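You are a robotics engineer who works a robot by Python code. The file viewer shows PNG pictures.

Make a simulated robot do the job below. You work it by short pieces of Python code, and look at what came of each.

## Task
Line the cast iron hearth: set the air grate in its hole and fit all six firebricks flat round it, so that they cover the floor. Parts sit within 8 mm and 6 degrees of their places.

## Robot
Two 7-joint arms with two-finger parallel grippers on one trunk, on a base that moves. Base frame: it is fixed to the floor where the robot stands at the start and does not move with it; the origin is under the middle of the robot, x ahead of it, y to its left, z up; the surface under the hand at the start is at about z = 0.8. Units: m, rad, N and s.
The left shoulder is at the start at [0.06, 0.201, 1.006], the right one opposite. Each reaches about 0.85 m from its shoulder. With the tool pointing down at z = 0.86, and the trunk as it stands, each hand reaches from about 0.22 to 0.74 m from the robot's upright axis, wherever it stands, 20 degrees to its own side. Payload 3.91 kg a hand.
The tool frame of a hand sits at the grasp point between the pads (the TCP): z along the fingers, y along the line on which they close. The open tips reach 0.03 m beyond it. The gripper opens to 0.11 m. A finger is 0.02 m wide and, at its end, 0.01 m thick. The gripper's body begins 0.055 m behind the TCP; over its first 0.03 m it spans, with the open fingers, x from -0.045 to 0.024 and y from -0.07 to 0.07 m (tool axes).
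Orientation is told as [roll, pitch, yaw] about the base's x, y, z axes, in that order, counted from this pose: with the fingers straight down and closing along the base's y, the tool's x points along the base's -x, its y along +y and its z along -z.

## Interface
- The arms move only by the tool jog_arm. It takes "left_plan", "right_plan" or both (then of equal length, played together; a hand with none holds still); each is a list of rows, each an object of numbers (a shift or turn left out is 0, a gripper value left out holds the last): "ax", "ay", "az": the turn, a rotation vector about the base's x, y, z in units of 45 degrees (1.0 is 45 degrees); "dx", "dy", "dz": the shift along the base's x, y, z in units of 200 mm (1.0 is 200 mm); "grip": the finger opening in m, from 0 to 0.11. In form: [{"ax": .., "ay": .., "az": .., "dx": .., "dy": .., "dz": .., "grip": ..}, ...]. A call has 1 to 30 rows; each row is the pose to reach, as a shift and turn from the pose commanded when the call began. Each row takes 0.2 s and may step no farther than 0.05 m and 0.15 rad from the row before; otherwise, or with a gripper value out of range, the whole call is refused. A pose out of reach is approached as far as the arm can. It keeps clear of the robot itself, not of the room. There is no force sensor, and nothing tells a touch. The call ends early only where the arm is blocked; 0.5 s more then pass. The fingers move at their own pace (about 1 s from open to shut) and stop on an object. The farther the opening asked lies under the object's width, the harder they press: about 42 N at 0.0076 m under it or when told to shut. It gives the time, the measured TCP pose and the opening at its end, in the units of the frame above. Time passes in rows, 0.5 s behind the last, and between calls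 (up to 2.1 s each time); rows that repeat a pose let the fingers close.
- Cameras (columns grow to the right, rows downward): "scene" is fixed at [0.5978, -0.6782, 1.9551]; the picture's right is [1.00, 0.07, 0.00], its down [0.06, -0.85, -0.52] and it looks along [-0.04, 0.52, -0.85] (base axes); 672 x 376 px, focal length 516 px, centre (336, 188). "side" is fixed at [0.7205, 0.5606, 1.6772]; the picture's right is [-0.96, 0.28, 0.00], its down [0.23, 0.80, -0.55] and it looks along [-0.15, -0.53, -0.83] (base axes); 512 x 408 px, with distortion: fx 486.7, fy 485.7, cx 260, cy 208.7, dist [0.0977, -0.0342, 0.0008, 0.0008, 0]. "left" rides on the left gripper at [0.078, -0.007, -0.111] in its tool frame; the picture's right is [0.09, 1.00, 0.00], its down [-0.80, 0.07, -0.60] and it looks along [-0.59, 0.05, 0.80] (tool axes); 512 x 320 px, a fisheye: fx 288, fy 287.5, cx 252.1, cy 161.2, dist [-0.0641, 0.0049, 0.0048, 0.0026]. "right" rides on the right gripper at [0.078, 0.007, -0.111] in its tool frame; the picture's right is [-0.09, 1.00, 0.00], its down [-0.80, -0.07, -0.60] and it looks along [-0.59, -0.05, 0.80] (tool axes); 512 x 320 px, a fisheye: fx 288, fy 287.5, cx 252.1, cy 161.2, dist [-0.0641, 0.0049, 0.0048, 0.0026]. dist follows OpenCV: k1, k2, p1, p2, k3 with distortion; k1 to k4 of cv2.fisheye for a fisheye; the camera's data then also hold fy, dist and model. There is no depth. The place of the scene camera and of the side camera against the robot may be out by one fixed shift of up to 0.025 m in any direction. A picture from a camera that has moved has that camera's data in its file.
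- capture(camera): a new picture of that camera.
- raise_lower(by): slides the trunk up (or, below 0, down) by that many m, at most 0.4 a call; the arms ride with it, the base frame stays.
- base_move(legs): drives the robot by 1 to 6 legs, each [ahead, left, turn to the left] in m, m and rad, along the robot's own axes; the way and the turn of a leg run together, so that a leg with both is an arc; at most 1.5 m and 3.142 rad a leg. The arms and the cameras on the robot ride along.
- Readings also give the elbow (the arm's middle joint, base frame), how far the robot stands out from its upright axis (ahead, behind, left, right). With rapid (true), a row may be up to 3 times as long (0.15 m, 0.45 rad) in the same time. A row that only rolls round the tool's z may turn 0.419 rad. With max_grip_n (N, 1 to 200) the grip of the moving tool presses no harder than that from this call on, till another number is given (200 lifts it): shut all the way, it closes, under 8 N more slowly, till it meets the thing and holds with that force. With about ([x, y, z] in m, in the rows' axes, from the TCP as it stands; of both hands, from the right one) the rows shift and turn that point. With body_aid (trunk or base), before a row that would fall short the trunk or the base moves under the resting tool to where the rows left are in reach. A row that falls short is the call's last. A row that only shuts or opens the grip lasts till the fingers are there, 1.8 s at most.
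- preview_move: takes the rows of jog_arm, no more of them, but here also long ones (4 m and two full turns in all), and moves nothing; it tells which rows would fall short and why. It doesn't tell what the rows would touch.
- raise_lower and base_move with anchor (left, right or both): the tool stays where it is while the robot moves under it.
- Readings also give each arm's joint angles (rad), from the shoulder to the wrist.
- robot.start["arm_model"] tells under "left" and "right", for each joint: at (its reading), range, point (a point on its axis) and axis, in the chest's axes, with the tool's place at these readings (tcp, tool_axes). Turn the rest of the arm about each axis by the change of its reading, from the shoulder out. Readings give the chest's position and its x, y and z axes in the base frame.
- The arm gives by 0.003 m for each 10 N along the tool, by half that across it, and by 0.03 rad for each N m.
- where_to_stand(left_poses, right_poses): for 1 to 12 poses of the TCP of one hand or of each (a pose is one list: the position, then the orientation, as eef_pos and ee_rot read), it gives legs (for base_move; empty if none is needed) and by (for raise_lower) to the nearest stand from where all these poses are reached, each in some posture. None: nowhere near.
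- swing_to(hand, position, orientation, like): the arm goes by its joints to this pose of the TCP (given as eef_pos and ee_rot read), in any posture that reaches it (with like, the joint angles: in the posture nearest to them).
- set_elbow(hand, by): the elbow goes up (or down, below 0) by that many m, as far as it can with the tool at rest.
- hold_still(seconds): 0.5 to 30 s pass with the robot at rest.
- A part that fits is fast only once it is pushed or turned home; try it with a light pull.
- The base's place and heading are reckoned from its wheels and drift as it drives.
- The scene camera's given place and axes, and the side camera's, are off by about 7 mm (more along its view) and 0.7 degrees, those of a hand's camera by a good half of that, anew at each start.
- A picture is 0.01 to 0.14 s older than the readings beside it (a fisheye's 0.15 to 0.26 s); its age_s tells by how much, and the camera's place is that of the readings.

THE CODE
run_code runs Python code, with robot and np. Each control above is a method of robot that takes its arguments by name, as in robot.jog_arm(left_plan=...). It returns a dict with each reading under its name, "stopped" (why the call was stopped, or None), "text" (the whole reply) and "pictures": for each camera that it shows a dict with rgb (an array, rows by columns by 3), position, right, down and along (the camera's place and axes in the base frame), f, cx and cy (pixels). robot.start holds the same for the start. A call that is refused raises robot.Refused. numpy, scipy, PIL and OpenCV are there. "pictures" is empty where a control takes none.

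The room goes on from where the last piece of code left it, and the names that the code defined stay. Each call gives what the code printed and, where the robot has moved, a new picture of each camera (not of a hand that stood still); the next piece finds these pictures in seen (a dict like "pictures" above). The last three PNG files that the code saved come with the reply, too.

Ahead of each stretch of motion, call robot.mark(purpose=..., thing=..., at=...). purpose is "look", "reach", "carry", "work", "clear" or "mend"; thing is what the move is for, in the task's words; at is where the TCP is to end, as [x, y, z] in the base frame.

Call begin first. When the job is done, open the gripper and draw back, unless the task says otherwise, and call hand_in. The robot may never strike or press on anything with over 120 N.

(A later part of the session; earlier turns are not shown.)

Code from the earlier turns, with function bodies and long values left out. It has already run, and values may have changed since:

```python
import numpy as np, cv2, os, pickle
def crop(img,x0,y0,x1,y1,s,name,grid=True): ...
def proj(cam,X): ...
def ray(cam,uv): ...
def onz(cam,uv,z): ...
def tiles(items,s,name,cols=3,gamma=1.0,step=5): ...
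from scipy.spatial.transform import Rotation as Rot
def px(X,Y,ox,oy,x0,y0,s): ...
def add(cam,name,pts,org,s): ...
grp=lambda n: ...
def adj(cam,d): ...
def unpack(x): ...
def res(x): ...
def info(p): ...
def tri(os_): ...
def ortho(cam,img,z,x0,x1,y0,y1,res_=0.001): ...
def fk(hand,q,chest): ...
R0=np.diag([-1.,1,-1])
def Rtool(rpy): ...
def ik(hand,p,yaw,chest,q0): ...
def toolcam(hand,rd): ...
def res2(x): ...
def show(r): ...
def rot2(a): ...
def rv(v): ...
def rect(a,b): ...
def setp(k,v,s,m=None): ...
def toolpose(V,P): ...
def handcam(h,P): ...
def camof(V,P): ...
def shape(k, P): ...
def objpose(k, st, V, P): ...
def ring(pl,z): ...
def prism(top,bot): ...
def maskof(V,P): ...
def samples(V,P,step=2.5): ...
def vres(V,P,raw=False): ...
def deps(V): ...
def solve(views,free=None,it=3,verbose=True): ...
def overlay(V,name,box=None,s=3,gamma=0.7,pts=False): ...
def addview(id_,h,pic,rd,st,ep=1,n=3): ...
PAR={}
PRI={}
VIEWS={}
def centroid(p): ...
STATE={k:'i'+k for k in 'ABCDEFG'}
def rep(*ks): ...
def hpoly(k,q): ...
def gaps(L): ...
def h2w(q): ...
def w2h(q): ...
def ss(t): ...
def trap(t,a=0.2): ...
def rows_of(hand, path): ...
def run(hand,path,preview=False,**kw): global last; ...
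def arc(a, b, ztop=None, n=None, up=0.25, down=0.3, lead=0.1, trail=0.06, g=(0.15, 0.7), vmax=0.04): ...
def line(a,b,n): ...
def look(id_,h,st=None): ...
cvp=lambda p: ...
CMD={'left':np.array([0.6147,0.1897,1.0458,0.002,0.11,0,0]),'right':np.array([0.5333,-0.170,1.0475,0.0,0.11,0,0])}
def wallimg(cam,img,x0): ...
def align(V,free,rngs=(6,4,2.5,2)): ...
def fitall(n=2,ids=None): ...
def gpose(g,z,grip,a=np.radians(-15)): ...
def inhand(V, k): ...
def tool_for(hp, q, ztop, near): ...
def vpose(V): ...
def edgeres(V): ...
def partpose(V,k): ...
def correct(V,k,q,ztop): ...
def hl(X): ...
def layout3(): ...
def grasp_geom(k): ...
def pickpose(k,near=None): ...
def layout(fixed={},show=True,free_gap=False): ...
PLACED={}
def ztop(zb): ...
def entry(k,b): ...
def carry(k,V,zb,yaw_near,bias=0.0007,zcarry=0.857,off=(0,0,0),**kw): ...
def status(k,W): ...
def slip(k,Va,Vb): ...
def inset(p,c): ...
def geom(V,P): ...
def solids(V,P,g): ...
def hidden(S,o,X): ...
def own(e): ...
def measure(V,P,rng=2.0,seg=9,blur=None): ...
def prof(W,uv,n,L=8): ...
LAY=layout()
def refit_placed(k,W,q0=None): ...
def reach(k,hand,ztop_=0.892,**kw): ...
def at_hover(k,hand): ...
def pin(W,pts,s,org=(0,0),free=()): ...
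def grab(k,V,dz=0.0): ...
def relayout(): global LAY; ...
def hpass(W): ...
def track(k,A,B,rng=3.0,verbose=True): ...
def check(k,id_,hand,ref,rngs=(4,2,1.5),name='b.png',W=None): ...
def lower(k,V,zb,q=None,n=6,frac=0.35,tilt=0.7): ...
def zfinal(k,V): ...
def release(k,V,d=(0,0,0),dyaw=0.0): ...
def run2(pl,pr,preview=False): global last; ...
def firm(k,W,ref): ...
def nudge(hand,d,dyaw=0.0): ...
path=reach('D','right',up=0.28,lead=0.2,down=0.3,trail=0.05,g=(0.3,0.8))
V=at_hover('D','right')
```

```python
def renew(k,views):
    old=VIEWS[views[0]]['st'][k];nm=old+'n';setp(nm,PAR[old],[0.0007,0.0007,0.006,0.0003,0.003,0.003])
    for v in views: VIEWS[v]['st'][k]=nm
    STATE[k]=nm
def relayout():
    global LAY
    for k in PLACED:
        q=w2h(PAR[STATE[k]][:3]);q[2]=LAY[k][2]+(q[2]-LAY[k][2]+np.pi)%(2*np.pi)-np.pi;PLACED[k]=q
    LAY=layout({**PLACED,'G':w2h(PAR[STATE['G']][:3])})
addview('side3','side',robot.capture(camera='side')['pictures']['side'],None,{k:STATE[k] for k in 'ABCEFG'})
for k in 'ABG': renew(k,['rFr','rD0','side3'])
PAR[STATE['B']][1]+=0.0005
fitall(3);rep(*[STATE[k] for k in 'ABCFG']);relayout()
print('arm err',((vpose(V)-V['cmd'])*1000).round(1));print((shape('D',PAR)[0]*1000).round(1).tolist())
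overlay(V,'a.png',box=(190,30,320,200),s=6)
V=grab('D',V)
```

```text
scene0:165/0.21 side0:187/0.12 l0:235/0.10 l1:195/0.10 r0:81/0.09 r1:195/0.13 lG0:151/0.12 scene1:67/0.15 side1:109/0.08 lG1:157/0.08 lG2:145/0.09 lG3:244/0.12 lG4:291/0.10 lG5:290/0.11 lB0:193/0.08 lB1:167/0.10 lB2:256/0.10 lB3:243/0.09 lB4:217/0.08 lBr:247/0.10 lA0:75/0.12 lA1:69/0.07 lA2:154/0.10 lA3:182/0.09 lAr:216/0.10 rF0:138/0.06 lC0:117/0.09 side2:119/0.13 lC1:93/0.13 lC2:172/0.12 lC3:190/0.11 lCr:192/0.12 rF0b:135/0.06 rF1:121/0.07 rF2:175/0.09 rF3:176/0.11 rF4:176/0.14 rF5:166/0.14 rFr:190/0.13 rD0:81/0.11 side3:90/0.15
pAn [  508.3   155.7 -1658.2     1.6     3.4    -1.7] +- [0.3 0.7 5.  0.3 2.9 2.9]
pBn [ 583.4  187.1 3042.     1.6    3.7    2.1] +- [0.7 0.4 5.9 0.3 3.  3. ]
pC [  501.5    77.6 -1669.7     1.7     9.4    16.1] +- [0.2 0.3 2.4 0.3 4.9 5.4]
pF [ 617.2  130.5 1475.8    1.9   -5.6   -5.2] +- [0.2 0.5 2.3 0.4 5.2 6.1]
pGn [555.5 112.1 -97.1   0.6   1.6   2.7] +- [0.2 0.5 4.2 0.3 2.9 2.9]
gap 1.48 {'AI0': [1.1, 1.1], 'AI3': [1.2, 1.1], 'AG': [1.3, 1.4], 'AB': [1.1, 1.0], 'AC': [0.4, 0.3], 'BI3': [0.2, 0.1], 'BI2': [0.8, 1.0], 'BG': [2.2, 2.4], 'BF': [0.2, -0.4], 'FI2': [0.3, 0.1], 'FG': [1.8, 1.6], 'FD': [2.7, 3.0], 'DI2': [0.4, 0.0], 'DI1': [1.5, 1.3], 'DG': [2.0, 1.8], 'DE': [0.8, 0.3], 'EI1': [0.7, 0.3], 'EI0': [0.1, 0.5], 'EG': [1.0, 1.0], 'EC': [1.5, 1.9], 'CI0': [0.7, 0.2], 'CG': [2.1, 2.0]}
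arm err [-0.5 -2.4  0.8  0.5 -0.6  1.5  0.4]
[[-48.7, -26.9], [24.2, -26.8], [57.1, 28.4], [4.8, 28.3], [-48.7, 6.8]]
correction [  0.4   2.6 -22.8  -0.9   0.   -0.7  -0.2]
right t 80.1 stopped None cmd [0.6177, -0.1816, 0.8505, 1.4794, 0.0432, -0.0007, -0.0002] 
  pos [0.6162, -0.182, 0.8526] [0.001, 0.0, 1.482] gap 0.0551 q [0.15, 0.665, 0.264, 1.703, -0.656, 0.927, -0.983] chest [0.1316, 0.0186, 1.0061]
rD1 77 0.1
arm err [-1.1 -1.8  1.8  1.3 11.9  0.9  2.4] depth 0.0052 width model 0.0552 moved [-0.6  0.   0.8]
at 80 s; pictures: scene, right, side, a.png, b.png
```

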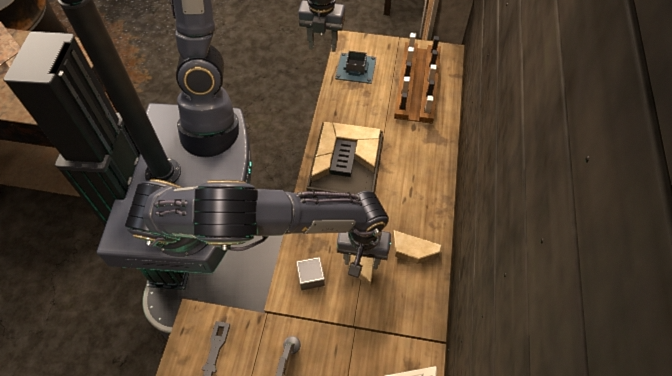

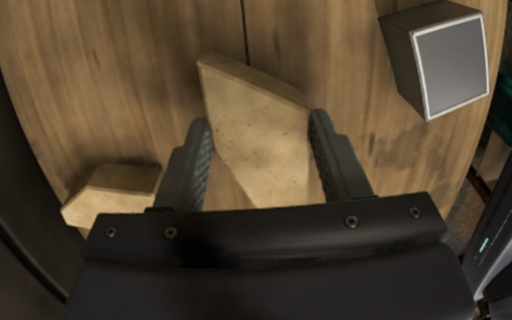

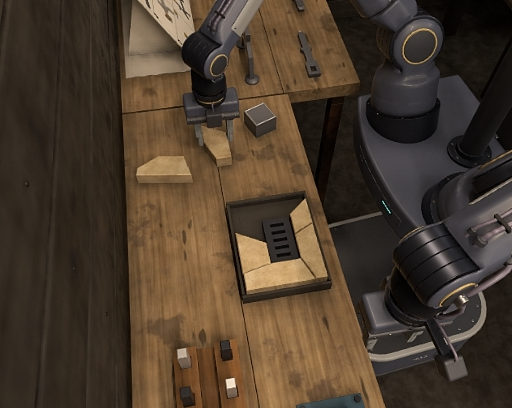

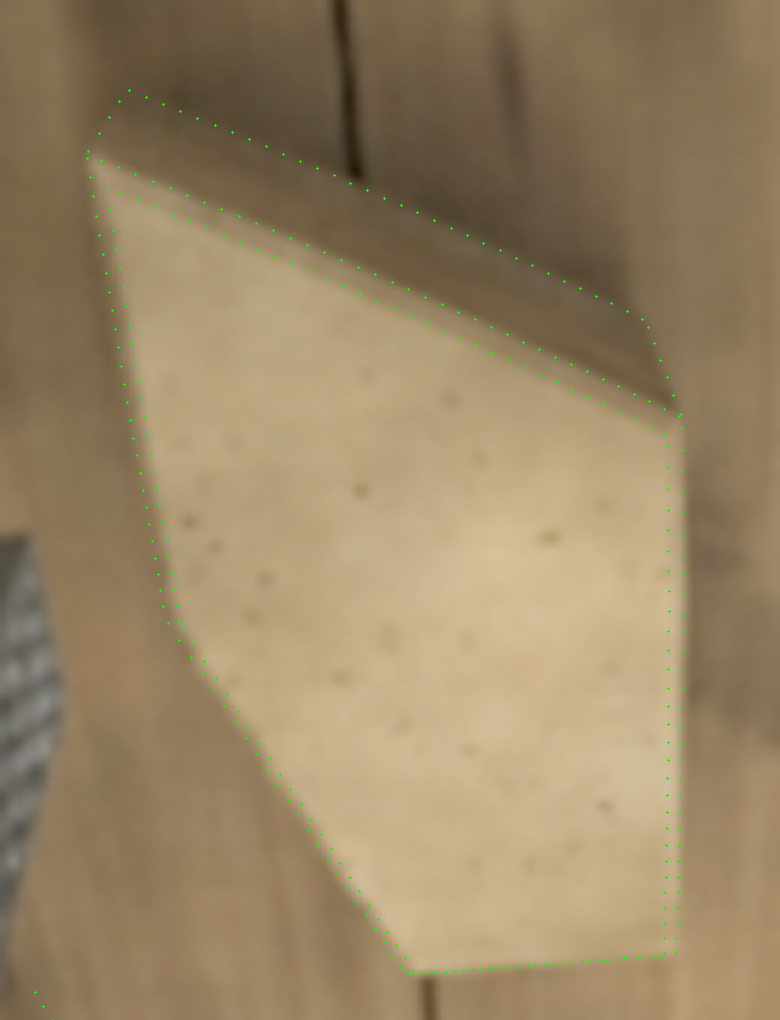

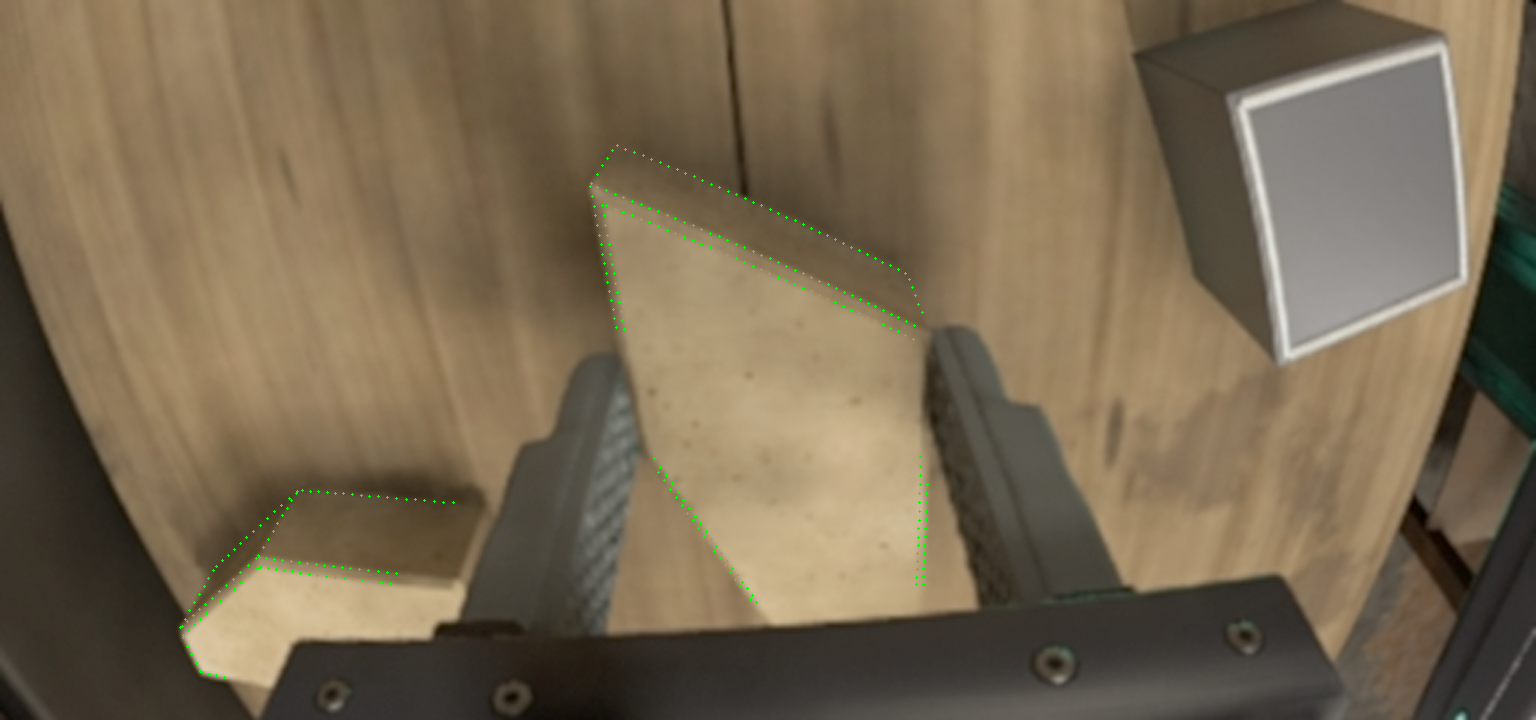

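```python
fitall(1);relayout()
LAY['D']=LAY['D']+[0,0.0004,0]
path=carry('D',V,0.8445,np.radians(-95),bias=0.0,zcarry=0.864,off=(0.001,0.0015,0),lead=0.06,trail=0.06,up=0.15,down=0.17);print(path[[0,1,2,3,4,-5,-4,-3,-2,-1],:4].round(3))
run('right',path,preview=True)
```

```text
scene0:164/0.20 side0:187/0.11 l0:236/0.10 l1:195/0.10 r0:81/0.10 r1:189/0.13 lG0:151/0.13 scene1:67/0.16 side1:109/0.08 lG1:155/0.08 lG2:145/0.09 lG3:244/0.12 lG4:290/0.10 lG5:290/0.11 lB0:194/0.08 lB1:168/0.11 lB2:255/0.10 lB3:242/0.09 lB4:216/0.08 lBr:245/0.10 lA0:75/0.12 lA1:69/0.08 lA2:156/0.10 lA3:184/0.09 lAr:215/0.10 rF0:139/0.06 lC0:117/0.10 side2:119/0.14 lC1:92/0.13 lC2:172/0.12 lC3:190/0.11 lCr:193/0.12 rF0b:135/0.07 rF1:121/0.07 rF2:175/0.08 rF3:175/0.10 rF4:197/0.15 rF5:165/0.15 rFr:212/0.12 rD0:81/0.10 side3:89/0.12 rD1:77/0.09
gap 1.42 {'AI0': [1.2, 1.2], 'AI3': [1.2, 1.2], 'AG': [1.2, 1.3], 'AB': [1.1, 0.8], 'AC': [0.4, 0.2], 'BI3': [-0.1, 0.1], 'BI2': [1.0, 1.2], 'BG': [2.4, 2.8], 'BF': [0.4, 0.0], 'FI2': [0.2, 0.0], 'FG': [1.7, 1.5], 'FD': [2.5, 3.0], 'DI2': [0.4, 0.1], 'DI1': [1.5, 1.3], 'DG': [1.9, 1.8], 'DE': [0.8, 0.3], 'EI1': [0.6, 0.2], 'EI0': [0.1, 0.5], 'EG': [0.9, 0.9], 'EC': [1.5, 1.9], 'CI0': [0.7, 0.2], 'CG': [2.1, 2.0]}
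in hand [ 0.0129  0.0006 -0.0248 -0.0021 -0.0004  3.1398]
30 rows
[[ 0.618 -0.182  0.859  1.479]
 [ 0.618 -0.182  0.878  1.479]
 [ 0.618 -0.18   0.9    1.457]
 [ 0.618 -0.176  0.915  1.405]
 [ 0.617 -0.169  0.917  1.323]
 [ 0.609  0.063  0.915 -1.598]
 [ 0.609  0.067  0.91  -1.65 ]
 [ 0.609  0.068  0.905 -1.672]
 [ 0.609  0.068  0.9   -1.672]
 [ 0.609  0.068  0.898 -1.672]]
right hand would fall short: row 28, 29, 30 (row 28: joint 7 at its end (1 is at the shoulder); short by 0.001 m and 0.314 rad; another posture of the arm reaches the last pose; with body_aid the robot looks for a place from which the rows are in reach)
at 80 s; pictures: scene, side
```

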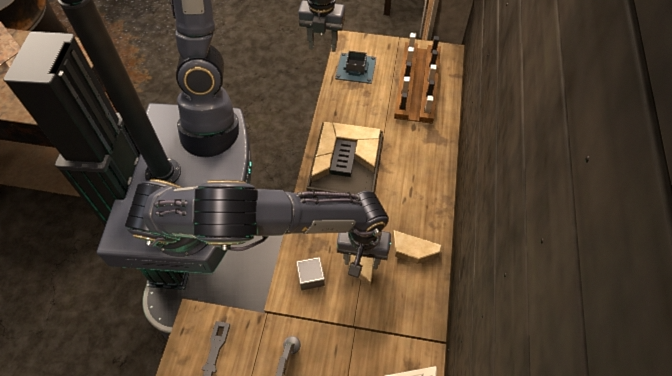

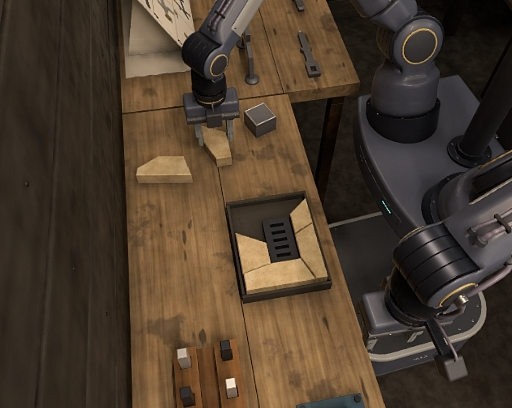

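```python
def rows_of(hand,path):
    c=CMD[hand];out=[];Rc=rv([c[5],c[6],0])@rv([0,0,c[3]])
    for p in path:
        R=rv([p[5],p[6],0])@rv([0,0,p[3]]);a=Rot.from_matrix(R@Rc.T).as_rotvec();th=np.linalg.norm(a)
        if abs(a[2]-(p[3]-c[3]))>3: a=-a/th*(2*np.pi-th)
        a=a/(np.pi/4);d=(p[:3]-c[:3])/0.2
        out.append(dict(dx=float(d[0]),dy=float(d[1]),dz=float(d[2]),ax=float(a[0]),ay=float(a[1]),az=float(a[2]),grip=float(p[4])))
    return out
print([round(r_['az'],3) for r_ in rows_of('right',path)])
run('right',path,preview=True)
```

```text
[0.0, -0.001, -0.028, -0.094, -0.2, -0.344, -0.523, -0.709, -0.894, -1.08, -1.265, -1.45, -1.636, -1.821, -2.006, -2.192, -2.377, -2.562, -2.748, -2.933, -3.119, -3.304, -3.489, -3.669, -3.813, -3.918, -3.985, -4.012, -4.013, -4.013]
every row is in reach
at 80 s; pictures: scene, side
```

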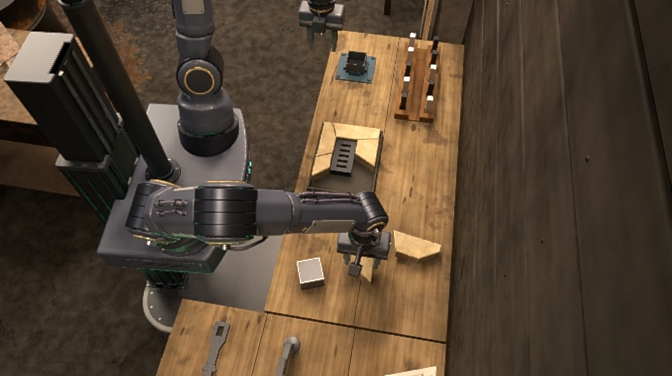

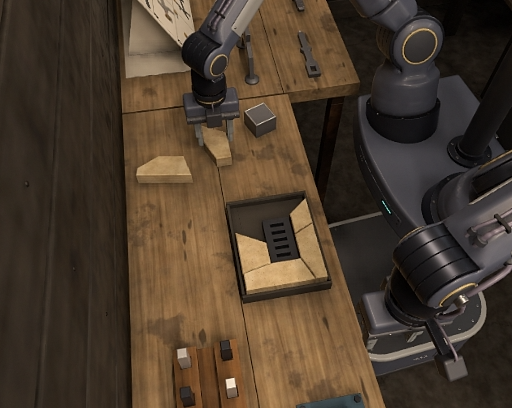

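```python
r=run('right',path)
V=check('D','rD2','right',V,rngs=(5,3,2,1.5))
```

```text
right t 87.0 stopped None cmd [0.6091, 0.0685, 0.8979, -1.6722, 0.0432, 0.0002, -0.0021] 
  pos [0.6078, 0.0682, 0.899] [0.007, -0.002, -1.672] gap 0.0551 q [-0.764, 0.908, -0.314, 1.417, -0.065, 1.021, 2.255] chest [0.1319, 0.0192, 1.0063]
tracked D 43 median shift [-0. -0.]
slip [-0.  -0.   0.1 -1.2 -3.1  0. ]
rD2 126 0.07
rD2 126 0.08
D off (mm,mm,mrad) [ 0.7  2.9 -0.8] bottom z 0.8446 tilt [-2.2 -1.6] in hand [  12.8    0.6  -24.6   -5.4   -2.2 3139.6]
  gaps {'FD': [-0.6, -0.2], 'DI2': [-0.2, -0.6], 'DI1': [4.7, 4.5], 'DG': [2.6, 2.5]} arm err [-0.1  1.2 -0.1 -0.6 11.9 -0.8 -5.1]
at 87 s; pictures: scene, right, side, b.png
```

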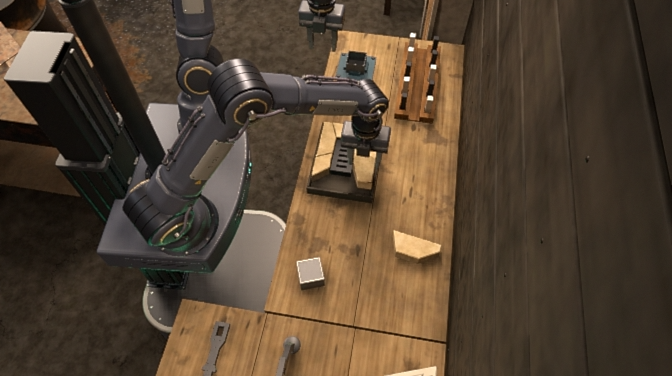

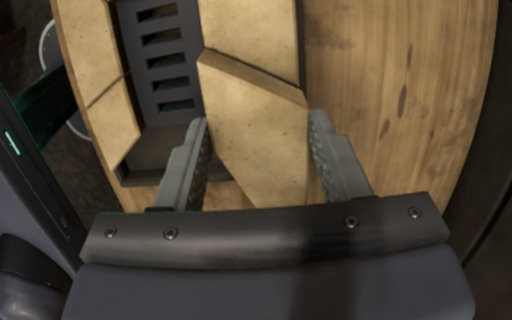

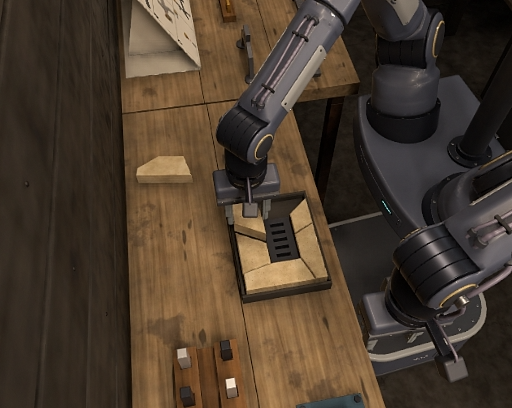

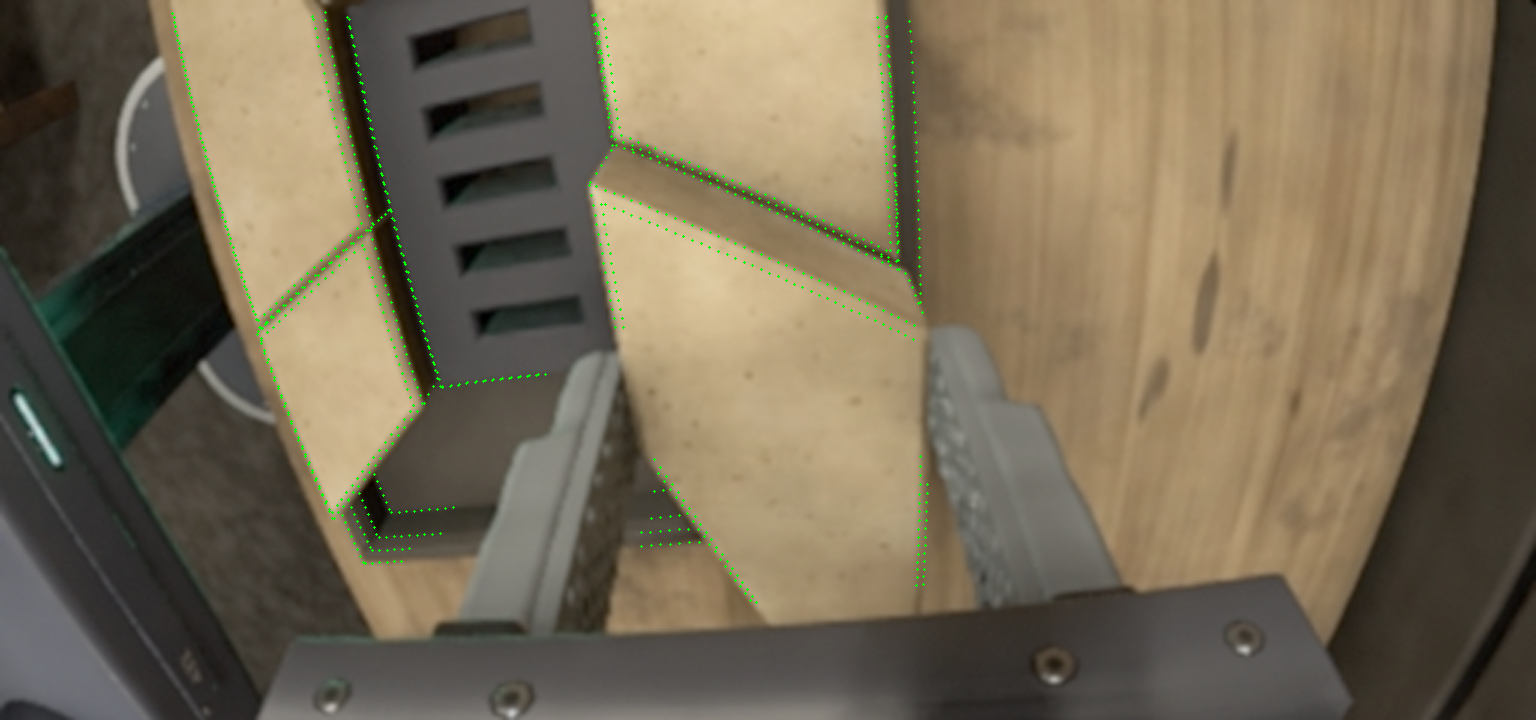

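```python
track('F',VIEWS['rFr'],V)
firm('D',V,VIEWS['rD1']);fitall(2);rep(*[STATE[k] for k in 'ABCFG']);relayout();LAY['D']=LAY['D']+[0,0.0003,0];status('D',V)
r=lower('D',V,zfinal('D',V)+0.0005,q=LAY['D']+[-0.0001,0.0,0],n=8,frac=0.26)
V=check('D','rD3','right',V)
```

```text
tracked F 16 median shift [0.1 0.6]
scene0:164/0.31 side0:177/0.26 l0:242/0.24 l1:196/0.16 r0:68/0.77 r1:164/0.45 lG0:155/0.19 scene1:64/0.59 side1:99/0.12 lG1:158/0.18 lG2:141/0.20 lG3:240/0.13 lG4:288/0.13 lG5:290/0.14 lB0:193/0.10 lB1:162/0.11 lB2:257/0.11 lB3:243/0.10 lB4:217/0.09 lBr:249/0.15 lA0:75/0.15 lA1:72/0.12 lA2:146/0.10 lA3:185/0.10 lAr:210/0.11 rF0:139/0.25 lC0:100/0.24 side2:110/0.18 lC1:83/0.22 lC2:175/0.17 lC3:190/0.13 lCr:197/0.14 rF0b:138/0.24 rF1:119/0.26 rF2:165/0.46 rF3:170/0.42 rF4:193/0.40 rF5:162/0.49 rFr:193/0.39 rD0:39/0.38 side3:85/0.17 rD1:43/0.17 rD2:113/0.75
pAn [  510.3   155.4 -1684.2     1.2    -1.1    -1.8] +- [0.3 0.7 4.6 0.3 2.9 2.9]
pBn [ 583.4  187.6 3039.1    1.7    3.4    2.7] +- [0.7 0.4 5.4 0.3 3.  3. ]
pC [  501.4    80.6 -1691.4     3.     10.      8.3] +- [0.2 0.3 2.3 0.3 4.8 5.1]
pF [ 619.3  125.7 1411.9    3.5    8.8  -10.9] +- [0.2 0.3 2.6 0.3 4.9 5.2]
pGn [ 556.   112.8 -120.6    0.7   -0.3    3.2] +- [0.2 0.4 4.7 0.3 2.9 2.9]
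gap 0.26 {'AI0': [2.2, 1.1], 'AI3': [2.9, 2.7], 'AG': [0.8, 0.3], 'AB': [-0.9, -2.1], 'AC': [-2.8, -2.6], 'BI3': [-0.8, 1.0], 'BI2': [2.3, 3.1], 'BG': [1.3, 2.6], 'BF': [3.7, 6.0], 'FI2': [1.2, -4.8], 'FG': [5.2, 2.4], 'FD': [-0.9, -2.0], 'DI2': [1.5, -0.5], 'DI1': [-2.6, 1.6], 'DG': [1.9, -0.8], 'DE': [-3.9, 3.8], 'EI1': [-0.1, 1.6], 'EI0': [-1.0, 0.1], 'EG': [1.7, -0.7], 'EC': [1.9, 1.9], 'CI0': [0.0, -1.3], 'CG': [3.4, 1.6]}
D off (mm,mm,mrad) [  -0.1    1.8 -330.2] bottom z 0.8462 tilt [64.2  1.3] in hand [  11.    -0.7  -22.9  -25.9   57.8 2835.4]
  gaps {'FD': [-21.7, -1.8], 'DI2': [18.2, -6.8], 'DI1': [3.3, -2.4], 'DG': [22.9, 0.9]} arm err [ -2.8  -3.1  -0.6  44.4  11.9   4.8 -19.2]
step [ -4.3  -0.7 -33.8 330.9   0.  -53.6 -19.3]
Traceback (most recent call last):
  File "code66", line 4, in <module>
    r=lower('D',V,zfinal('D',V)+0.0005,q=LAY['D']+[-0.0001,0.0,0],n=8,frac=0.26)
  File "code47", line 6, in lower
    return run(hand,path)
Refused: row 1 steps farther than a row can; nothing moved
at 87 s; pictures: scene, side
```

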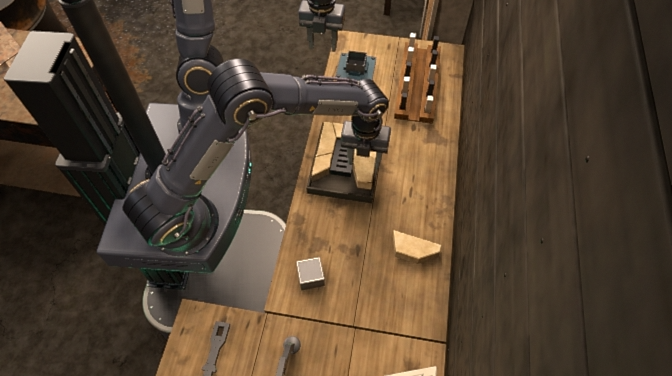

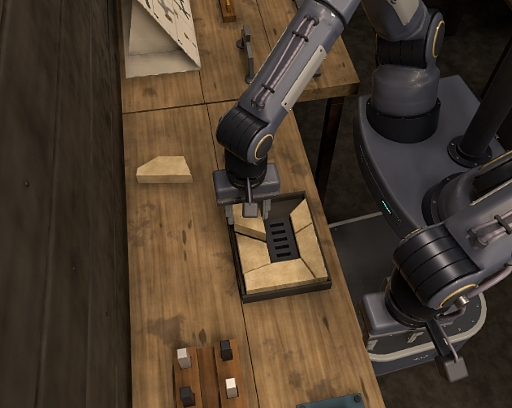

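```python
import copy
def firm(k,W,ref):
    hp=inhand(ref,k);nm=W['st'][k];hp[3]*=0.4;setp(nm,hp,[0.0005,0.0005,0.0003,0.002,0.004,0.003])
setp(V['st']['D'],[0.0129,0.0006,-0.0248,-0.001,-0.0004,3.1398],[0.0005,0.0005,0.0003,0.002,0.004,0.003])
known={'he_right':[3.1,-3.5,0.1,3,-2.7,3.5],'pF':[617.2,130.5,1475.8,1.9,-5.6,-5.2],'pC':[501.5,77.6,-1669.7,1.7,9.4,16.1],'pAn':[508.3,155.7,-1658.2,1.6,3.4,-1.7],'pBn':[583.4,187.3,3042,1.6,3.7,2.1],'pGn':[555.5,112.1,-97.1,0.6,1.6,2.7],
's_D':np.ravel([[-48.7,-26.9],[24.2,-26.8],[57.1,28.4],[4.8,28.3],[-48.7,6.8]])}
solve(list(VIEWS.values()),it=6)
rep('he_right','he_left','H','z',*[STATE[k] for k in 'ABCFG'],'s_D','s_F','s_E','iD','iF',V['st']['D'])
```

```text
scene0:164/0.20 side0:177/0.12 l0:242/0.11 l1:196/0.11 r0:68/0.07 r1:164/0.13 lG0:155/0.12 scene1:64/0.17 side1:99/0.10 lG1:158/0.07 lG2:141/0.11 lG3:240/0.11 lG4:288/0.10 lG5:290/0.11 lB0:193/0.10 lB1:162/0.10 lB2:257/0.09 lB3:243/0.09 lB4:217/0.08 lBr:249/0.10 lA0:75/0.12 lA1:72/0.08 lA2:146/0.11 lA3:185/0.10 lAr:210/0.09 rF0:139/0.07 lC0:100/0.11 side2:110/0.13 lC1:83/0.15 lC2:175/0.13 lC3:190/0.12 lCr:197/0.13 rF0b:138/0.08 rF1:119/0.07 rF2:165/0.10 rF3:170/0.16 rF4:193/0.20 rF5:162/0.18 rFr:193/0.13 rD0:39/0.13 side3:85/0.11 rD1:43/0.15 rD2:113/0.06
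he_right [ 3.1 -3.1  0.1  4.6 -2.3  5.6] +- [0.2 0.3 0.2 1.3 1.5 1.1]
he_left [-2.9 -0.4 10.9 -5.1 -2.   0.8] +- [0.2 0.2 0.2 0.9 0.9 0.9]
H [562.2 108.9 -96.8] +- [0.2 0.2 0.9]
z [798.8  28.8  26.3  10.3  26.9] +- [0.3 0.2 0.2 0.2 0.3]
pAn [  508.6   155.7 -1659.4     1.5     3.1    -1.6] +- [0.3 0.7 4.3 0.3 2.9 2.8]
pBn [ 583.   188.4 3048.6    2.1    2.9    1. ] +- [0.7 0.4 5.2 0.3 3.  2.9]
pC [  501.5    77.5 -1670.5     1.5     9.6    15.5] +- [0.2 0.3 2.3 0.3 4.6 5.1]
pF [ 617.1  129.1 1474.8    1.2   -5.7   -4.2] +- [0.2 0.3 2.2 0.3 4.6 5.1]
pGn [555.5 111.9 -98.9   0.5   1.2   2.6] +- [0.2 0.4 3.7 0.3 2.9 2.9]
s_D [-49.1 -28.3  27.2 -30.   61.4  24.7   4.4  26.7 -49.    4.5] +- [1.5 1.1 0.9 0.6 0.9 1.1 1.7 0.9 1.5 1.3]
s_F [-16.6  30.8 -49.7 -24.5  40.3 -24.8  28.1  30.4] +- [0.1 0.2 0.1 0.1 0.3 0.1 0.3 0.2]
s_E [ 59.9 -22.9  38.2  29.3 -19.2  29.  -60.9  -5.  -60.4 -23.5] +- [1.  1.4 1.  1.2 1.  0.9 0.9 1.2 1.  1.2]
iD [  620.5  -163.8 -1637.8] +- [ 0.7  0.8 14.2]
iF [ 755.8 -253.    11.3] +- [0.4 0.3 3.2]
hDrD2 [  12.8    0.6  -24.7   -1.2   -1.2 3138.8] +- [0.2 0.1 0.2 1.9 3.  1.7]
at 87 s; pictures: none, as the robot has not moved
```

```python
for k,v in known.items(): PAR[k][:]=np.array(v)/1000
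g=grasp_geom('D');yaw=1.4803-g[2]-np.pi
PAR['iD'][:]=[*(np.array([0.6174,-0.1841])-rot2(yaw)@g[0]),yaw];PAR['jD'][:]=PAR['iD']+[-0.0006,0,0.0008]
def setview(W,err):
    # put the view's tool pose at cmd + err (mm, mrad as printed earlier)
    t=W['cmd']+np.array(err)/1000;R=rv([t[5],t[6],0])@rv([0,0,t[3]])@R0
    PAR['v_'+W['id']][:]=np.r_[t[:3]-W['p'],Rot.from_matrix(R@W['R'].T).as_rotvec()]
for id_,e in {'rD0':[-0.5,-2.4,0.8,0.5,0,1.5,0.4],'rD1':[-1.1,-1.8,1.8,1.3,0,0.9,2.4],'rD2':[-0.1,1.2,-0.1,-0.6,0,-0.8,-5.1],'rF2':[-0.9,-1.4,0.7,3.3,0,-4.8,-3.0],'rF3':[-1.5,-2.7,1.9,-2.4,0,-6.6,-2.1],'rF4':[-1.6,-4.3,1.5,-5.9,0,-6.5,-2.5],'rF5':[-1.2,-4.4,1.4,-1.2,0,-5.5,-1.0],'rFr':[0.1,-1.8,0.7,-2,0,-3,-0.8],'lC0':[-1.5,-1.5,1.5,0.2,0,1.1,4.3],'lC1':[0.1,0.3,2.1,2.8,0,2.4,8.0]}.items(): setview(VIEWS[id_],e)
fitall(3)
rep('he_right','he_left','H','z',*[STATE[k] for k in 'ABCFG'],'s_D','s_F','s_E','iD',V['st']['D'])
relayout();status('D',V)
overlay(V,'a.png',box=(60,0,330,210),s=5);overlay(VIEWS['rFr'],'b.png',box=(170,0,480,210),s=5);overlay(VIEWS['rD0'],'c.png',box=(60,30,330,220),s=5)
```

```text
scene0:163/0.20 side0:185/0.13 l0:238/0.10 l1:196/0.10 r0:84/0.09 r1:187/0.12 lG0:151/0.12 scene1:67/0.17 side1:109/0.08 lG1:155/0.08 lG2:145/0.09 lG3:243/0.12 lG4:291/0.11 lG5:289/0.11 lB0:194/0.08 lB1:169/0.10 lB2:252/0.10 lB3:240/0.09 lB4:216/0.08 lBr:243/0.10 lA0:76/0.12 lA1:69/0.07 lA2:156/0.10 lA3:184/0.09 lAr:212/0.11 rF0:139/0.06 lC0:114/0.09 side2:117/0.13 lC1:91/0.13 lC2:171/0.13 lC3:192/0.12 lCr:196/0.13 rF0b:135/0.07 rF1:122/0.07 rF2:176/0.09 rF3:176/0.11 rF4:190/0.14 rF5:165/0.15 rFr:190/0.13 rD0:81/0.10 side3:88/0.13 rD1:77/0.08 rD2:127/0.05
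he_right [ 3.3 -3.3  0.2  3.9 -3.4  4.3] +- [0.2 0.3 0.2 1.3 1.4 1.1]
he_left [-2.9 -0.3 10.9 -4.6 -1.9  0.9] +- [0.2 0.2 0.2 0.9 0.9 0.9]
H [562.2 109.  -96.5] +- [0.2 0.2 0.9]
z [798.9  28.6  26.3  10.3  26.8] +- [0.3 0.2 0.2 0.2 0.3]
pAn [  508.3   155.7 -1658.4     1.6     3.3    -1.3] +- [0.3 0.7 4.3 0.3 2.9 2.8]
pBn [ 583.4  187.  3041.9    1.6    3.7    2.1] +- [0.7 0.4 5.9 0.3 3.  3. ]
pC [  501.5    77.5 -1669.9     1.7    10.5    16. ] +- [0.2 0.3 2.3 0.3 4.7 5.1]
pF [ 617.2  130.1 1476.7    2.    -3.2   -3.2] +- [0.2 0.3 2.  0.3 4.6 5.1]
pGn [555.4 112.1 -96.6   0.5   1.5   2.6] +- [0.2 0.4 3.6 0.3 2.9 2.9]
s_D [-48.5 -26.8  24.3 -26.7  57.3  28.7   4.9  28.4 -48.6   6.9] +- [0.5 0.2 0.2 0.2 0.2 0.2 0.6 0.2 0.5 0.3]
s_F [-16.6  30.8 -49.7 -24.5  40.1 -24.8  28.   30.5] +- [0.1 0.2 0.1 0.1 0.3 0.1 0.3 0.2]
s_E [ 60.1 -22.9  38.3  29.4 -19.2  29.  -61.1  -5.1 -60.5 -23.5] +- [1.  1.4 1.  1.2 1.  0.9 0.9 1.2 1.  1.2]
iD [  617.6  -170.3 -1663.7] +- [0.3 0.3 3.6]
hDrD2 [  12.8    0.6  -24.7   -1.2   -1.8 3139.8] +- [0.2 0.1 0.2 1.9 3.  1.7]
gap 1.43 {'AI0': [1.1, 1.1], 'AI3': [1.1, 1.1], 'AG': [1.2, 1.3], 'AB': [1.1, 1.0], 'AC': [0.5, 0.3], 'BI3': [0.2, 0.1], 'BI2': [0.9, 1.1], 'BG': [2.2, 2.4], 'BF': [0.4, -0.2], 'FI2': [0.2, 0.1], 'FG': [1.8, 1.6], 'FD': [2.5, 2.9], 'DI2': [0.4, 0.1], 'DI1': [1.4, 1.3], 'DG': [1.9, 1.8], 'DE': [0.8, 0.3], 'EI1': [0.7, 0.3], 'EI0': [0.1, 0.5], 'EG': [1.1, 1.0], 'EC': [1.4, 1.9], 'CI0': [0.6, 0.3], 'CG': [2.0, 1.9]}
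D off (mm,mm,mrad) [0.5 3.7 0.5] bottom z 0.8446 tilt [-2.6 -5.6] in hand [  12.8    0.6  -24.7   -1.2   -1.8 3139.8]
  gaps {'FD': [-1.0, -0.5], 'DI2': [-0.2, -0.4], 'DI1': [5.1, 5.0], 'DG': [2.4, 2.4]} arm err [-0.1  1.4 -0.   0.9 11.9 -1.1 -4.9]
at 87 s; pictures: a.png, b.png, c.png
```

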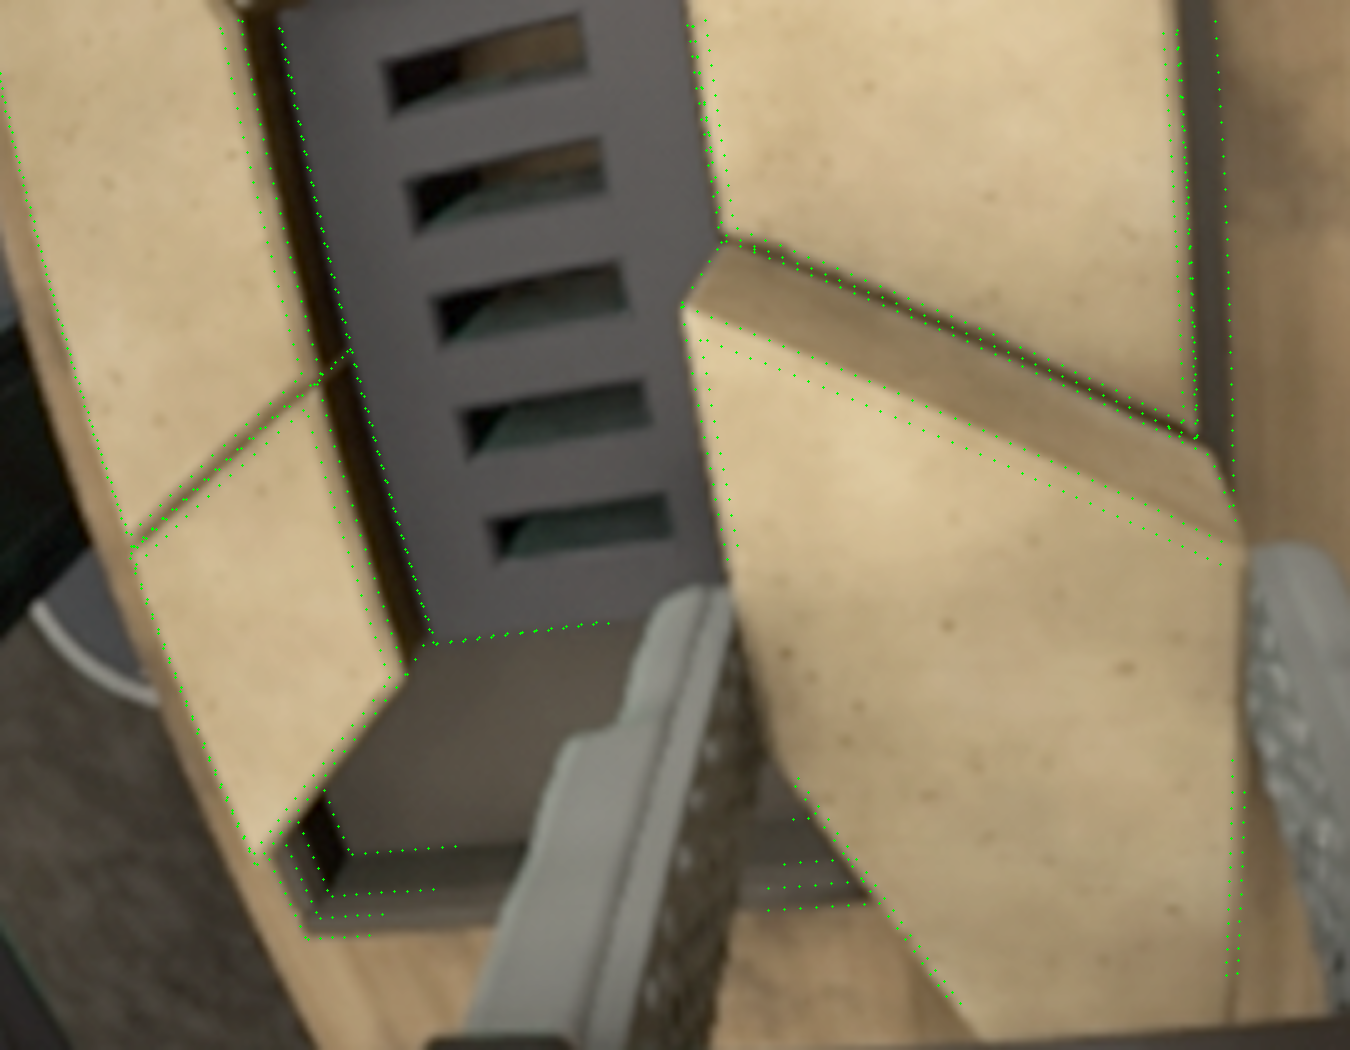

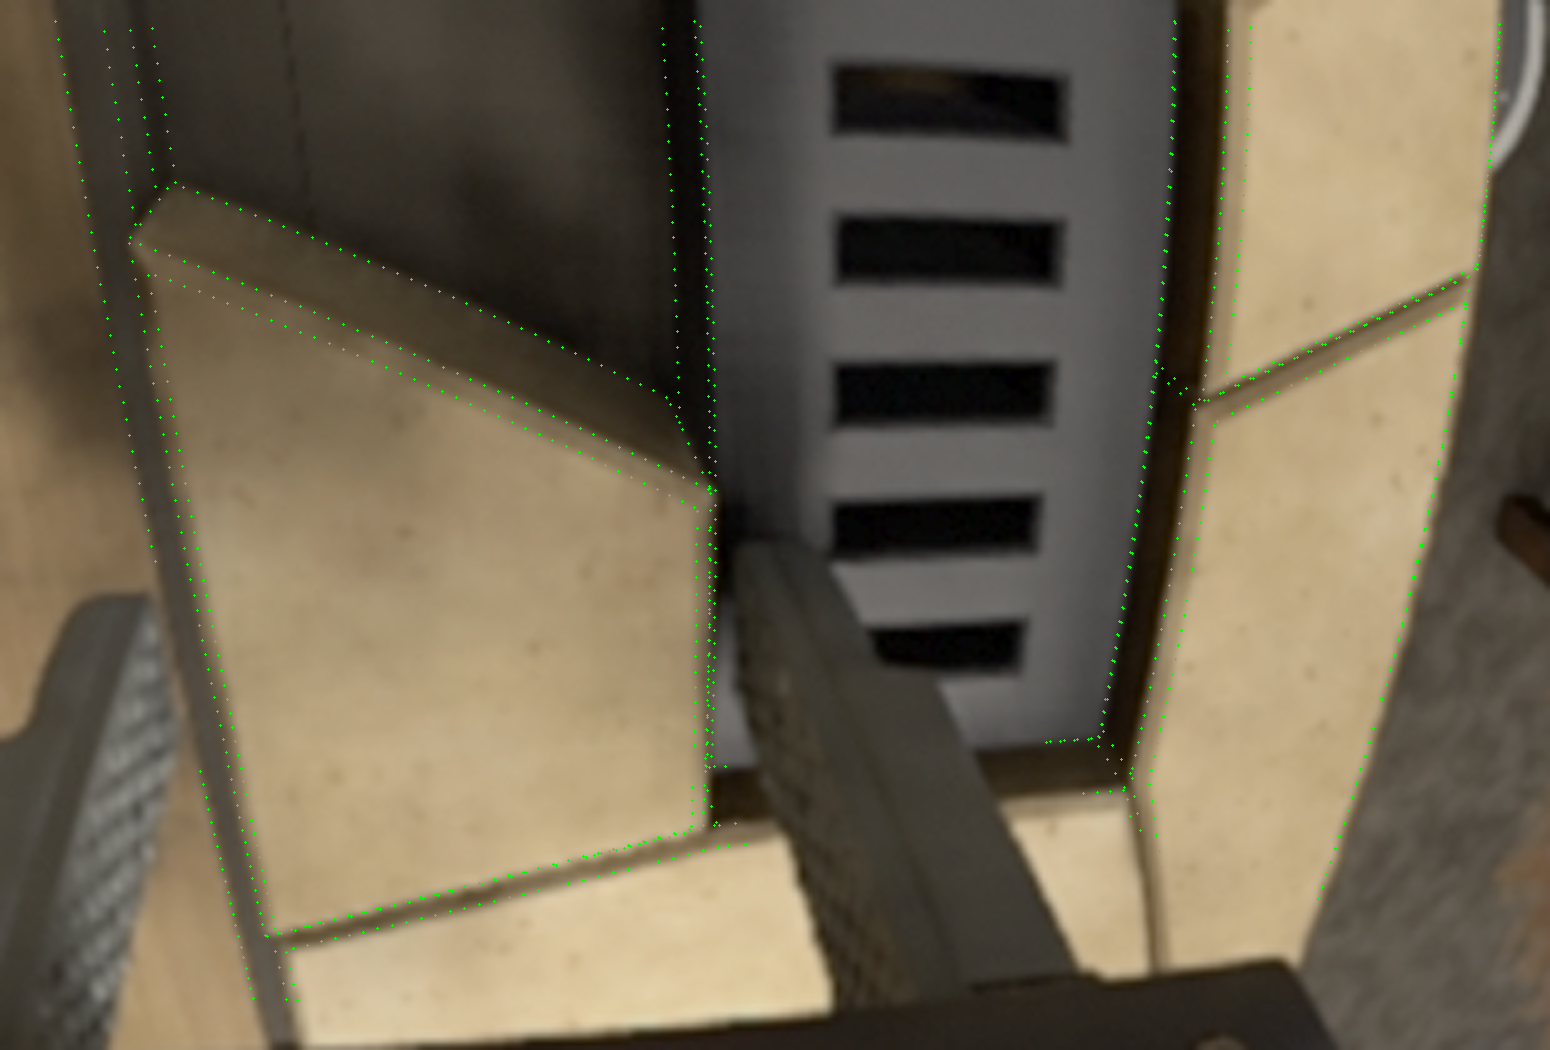

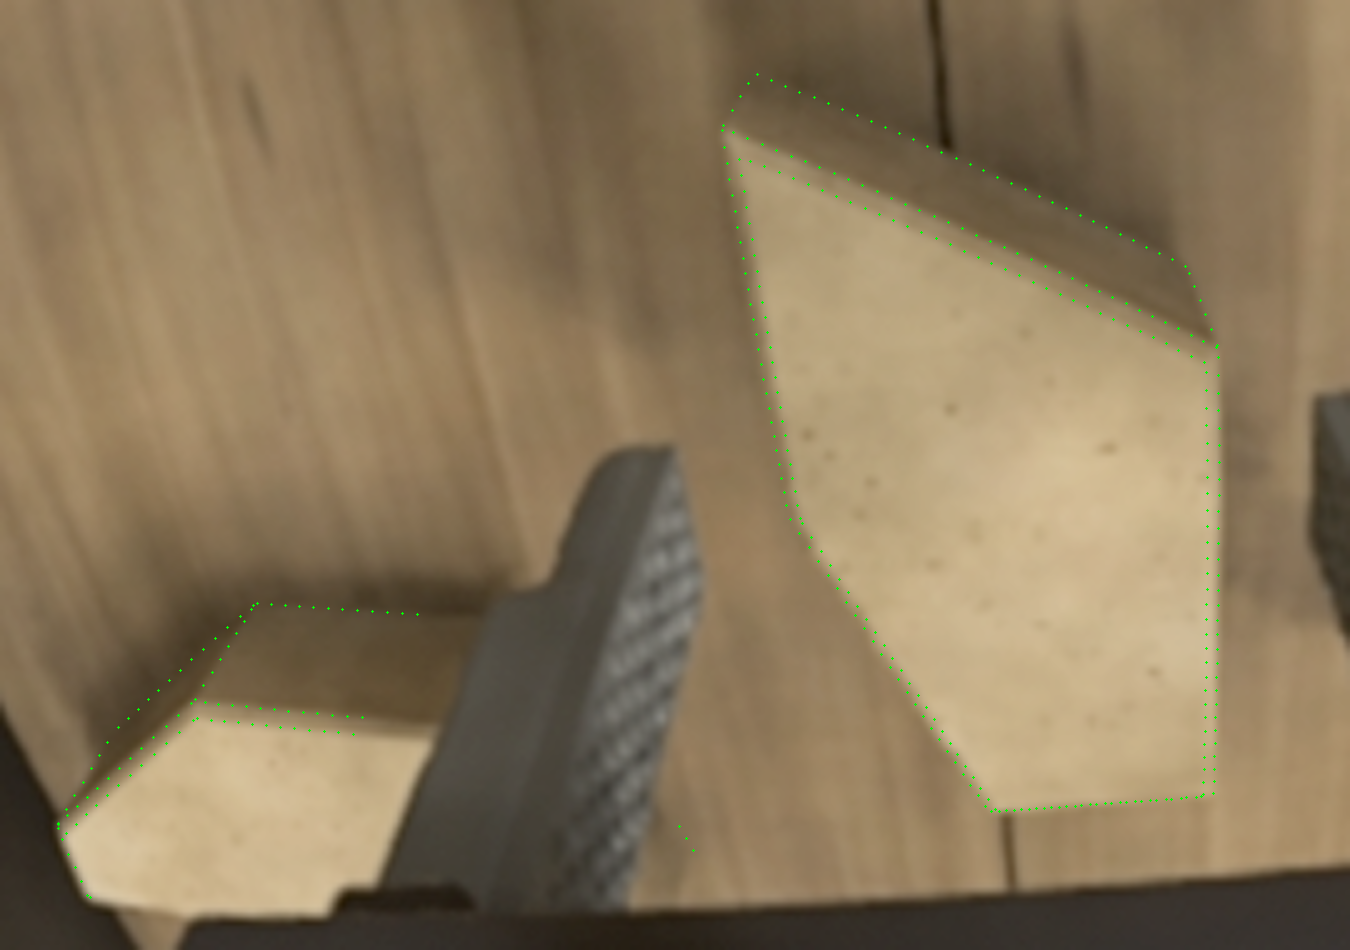

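```python
SNAP=copy.deepcopy((PAR,PRI))
def lower(k,V,zb,q=None,n=6,frac=0.35,extra=(0,0)):
    hand=V['cam'];c=correct(V,k,LAY[k] if q is None else q,ztop(zb));c[:2]+=extra;a=CMD[hand].copy()
    d=c-a;print('step',(d*1000).round(1))
    assert np.hypot(*d[:2])<0.006 and abs(d[3])<0.03 and np.abs(d[5:]).max()<0.03 and -0.042<d[2]<0.003,'implausible correction'
    t=np.arange(1,n+1)/n;path=a+d*ss(t/frac)[:,None];path[:,2]=a[2]+d[2]*ss(t)
    return run(hand,path)
r=lower('D',V,zfinal('D',V)+0.0005,q=LAY['D']+[0,0.0002,0],n=8,frac=0.26)
V=check('D','rD3','right',V)
```

```text
step [ -0.7  -3.5 -33.7  -0.5   0.    2.6   5.6]
right t 89.0 stopped None cmd [0.6084, 0.065, 0.8642, -1.6727, 0.0432, 0.0028, 0.0035] 
  pos [0.606, 0.0651, 0.8642] [-0.004, -0.002, -1.672] gap 0.0551 q [-0.726, 0.949, -0.286, 1.447, -0.082, 0.949, 2.262] chest [0.1313, 0.0203, 1.0059]
tracked D 42 median shift [-0. -0.]
slip [ 0.  -0.  -0.   0.8  0.5 -0.3]
rD3 193 0.09
rD3 195 0.08
D off (mm,mm,mrad) [-0.2 -0.8  0.7] bottom z 0.8125 tilt [-3.7  2.6] in hand [  12.7    0.6  -24.6   -0.7   -1.3 3140.2]
  gaps {'FD': [3.2, 3.7], 'DI2': [0.5, 0.3], 'DI1': [0.6, 0.5], 'DG': [1.7, 1.7]} arm err [-0.3  0.5  1.4  1.3 11.9 -5.3 -1.8]
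at 89 s; pictures: scene, right, side, b.png
```

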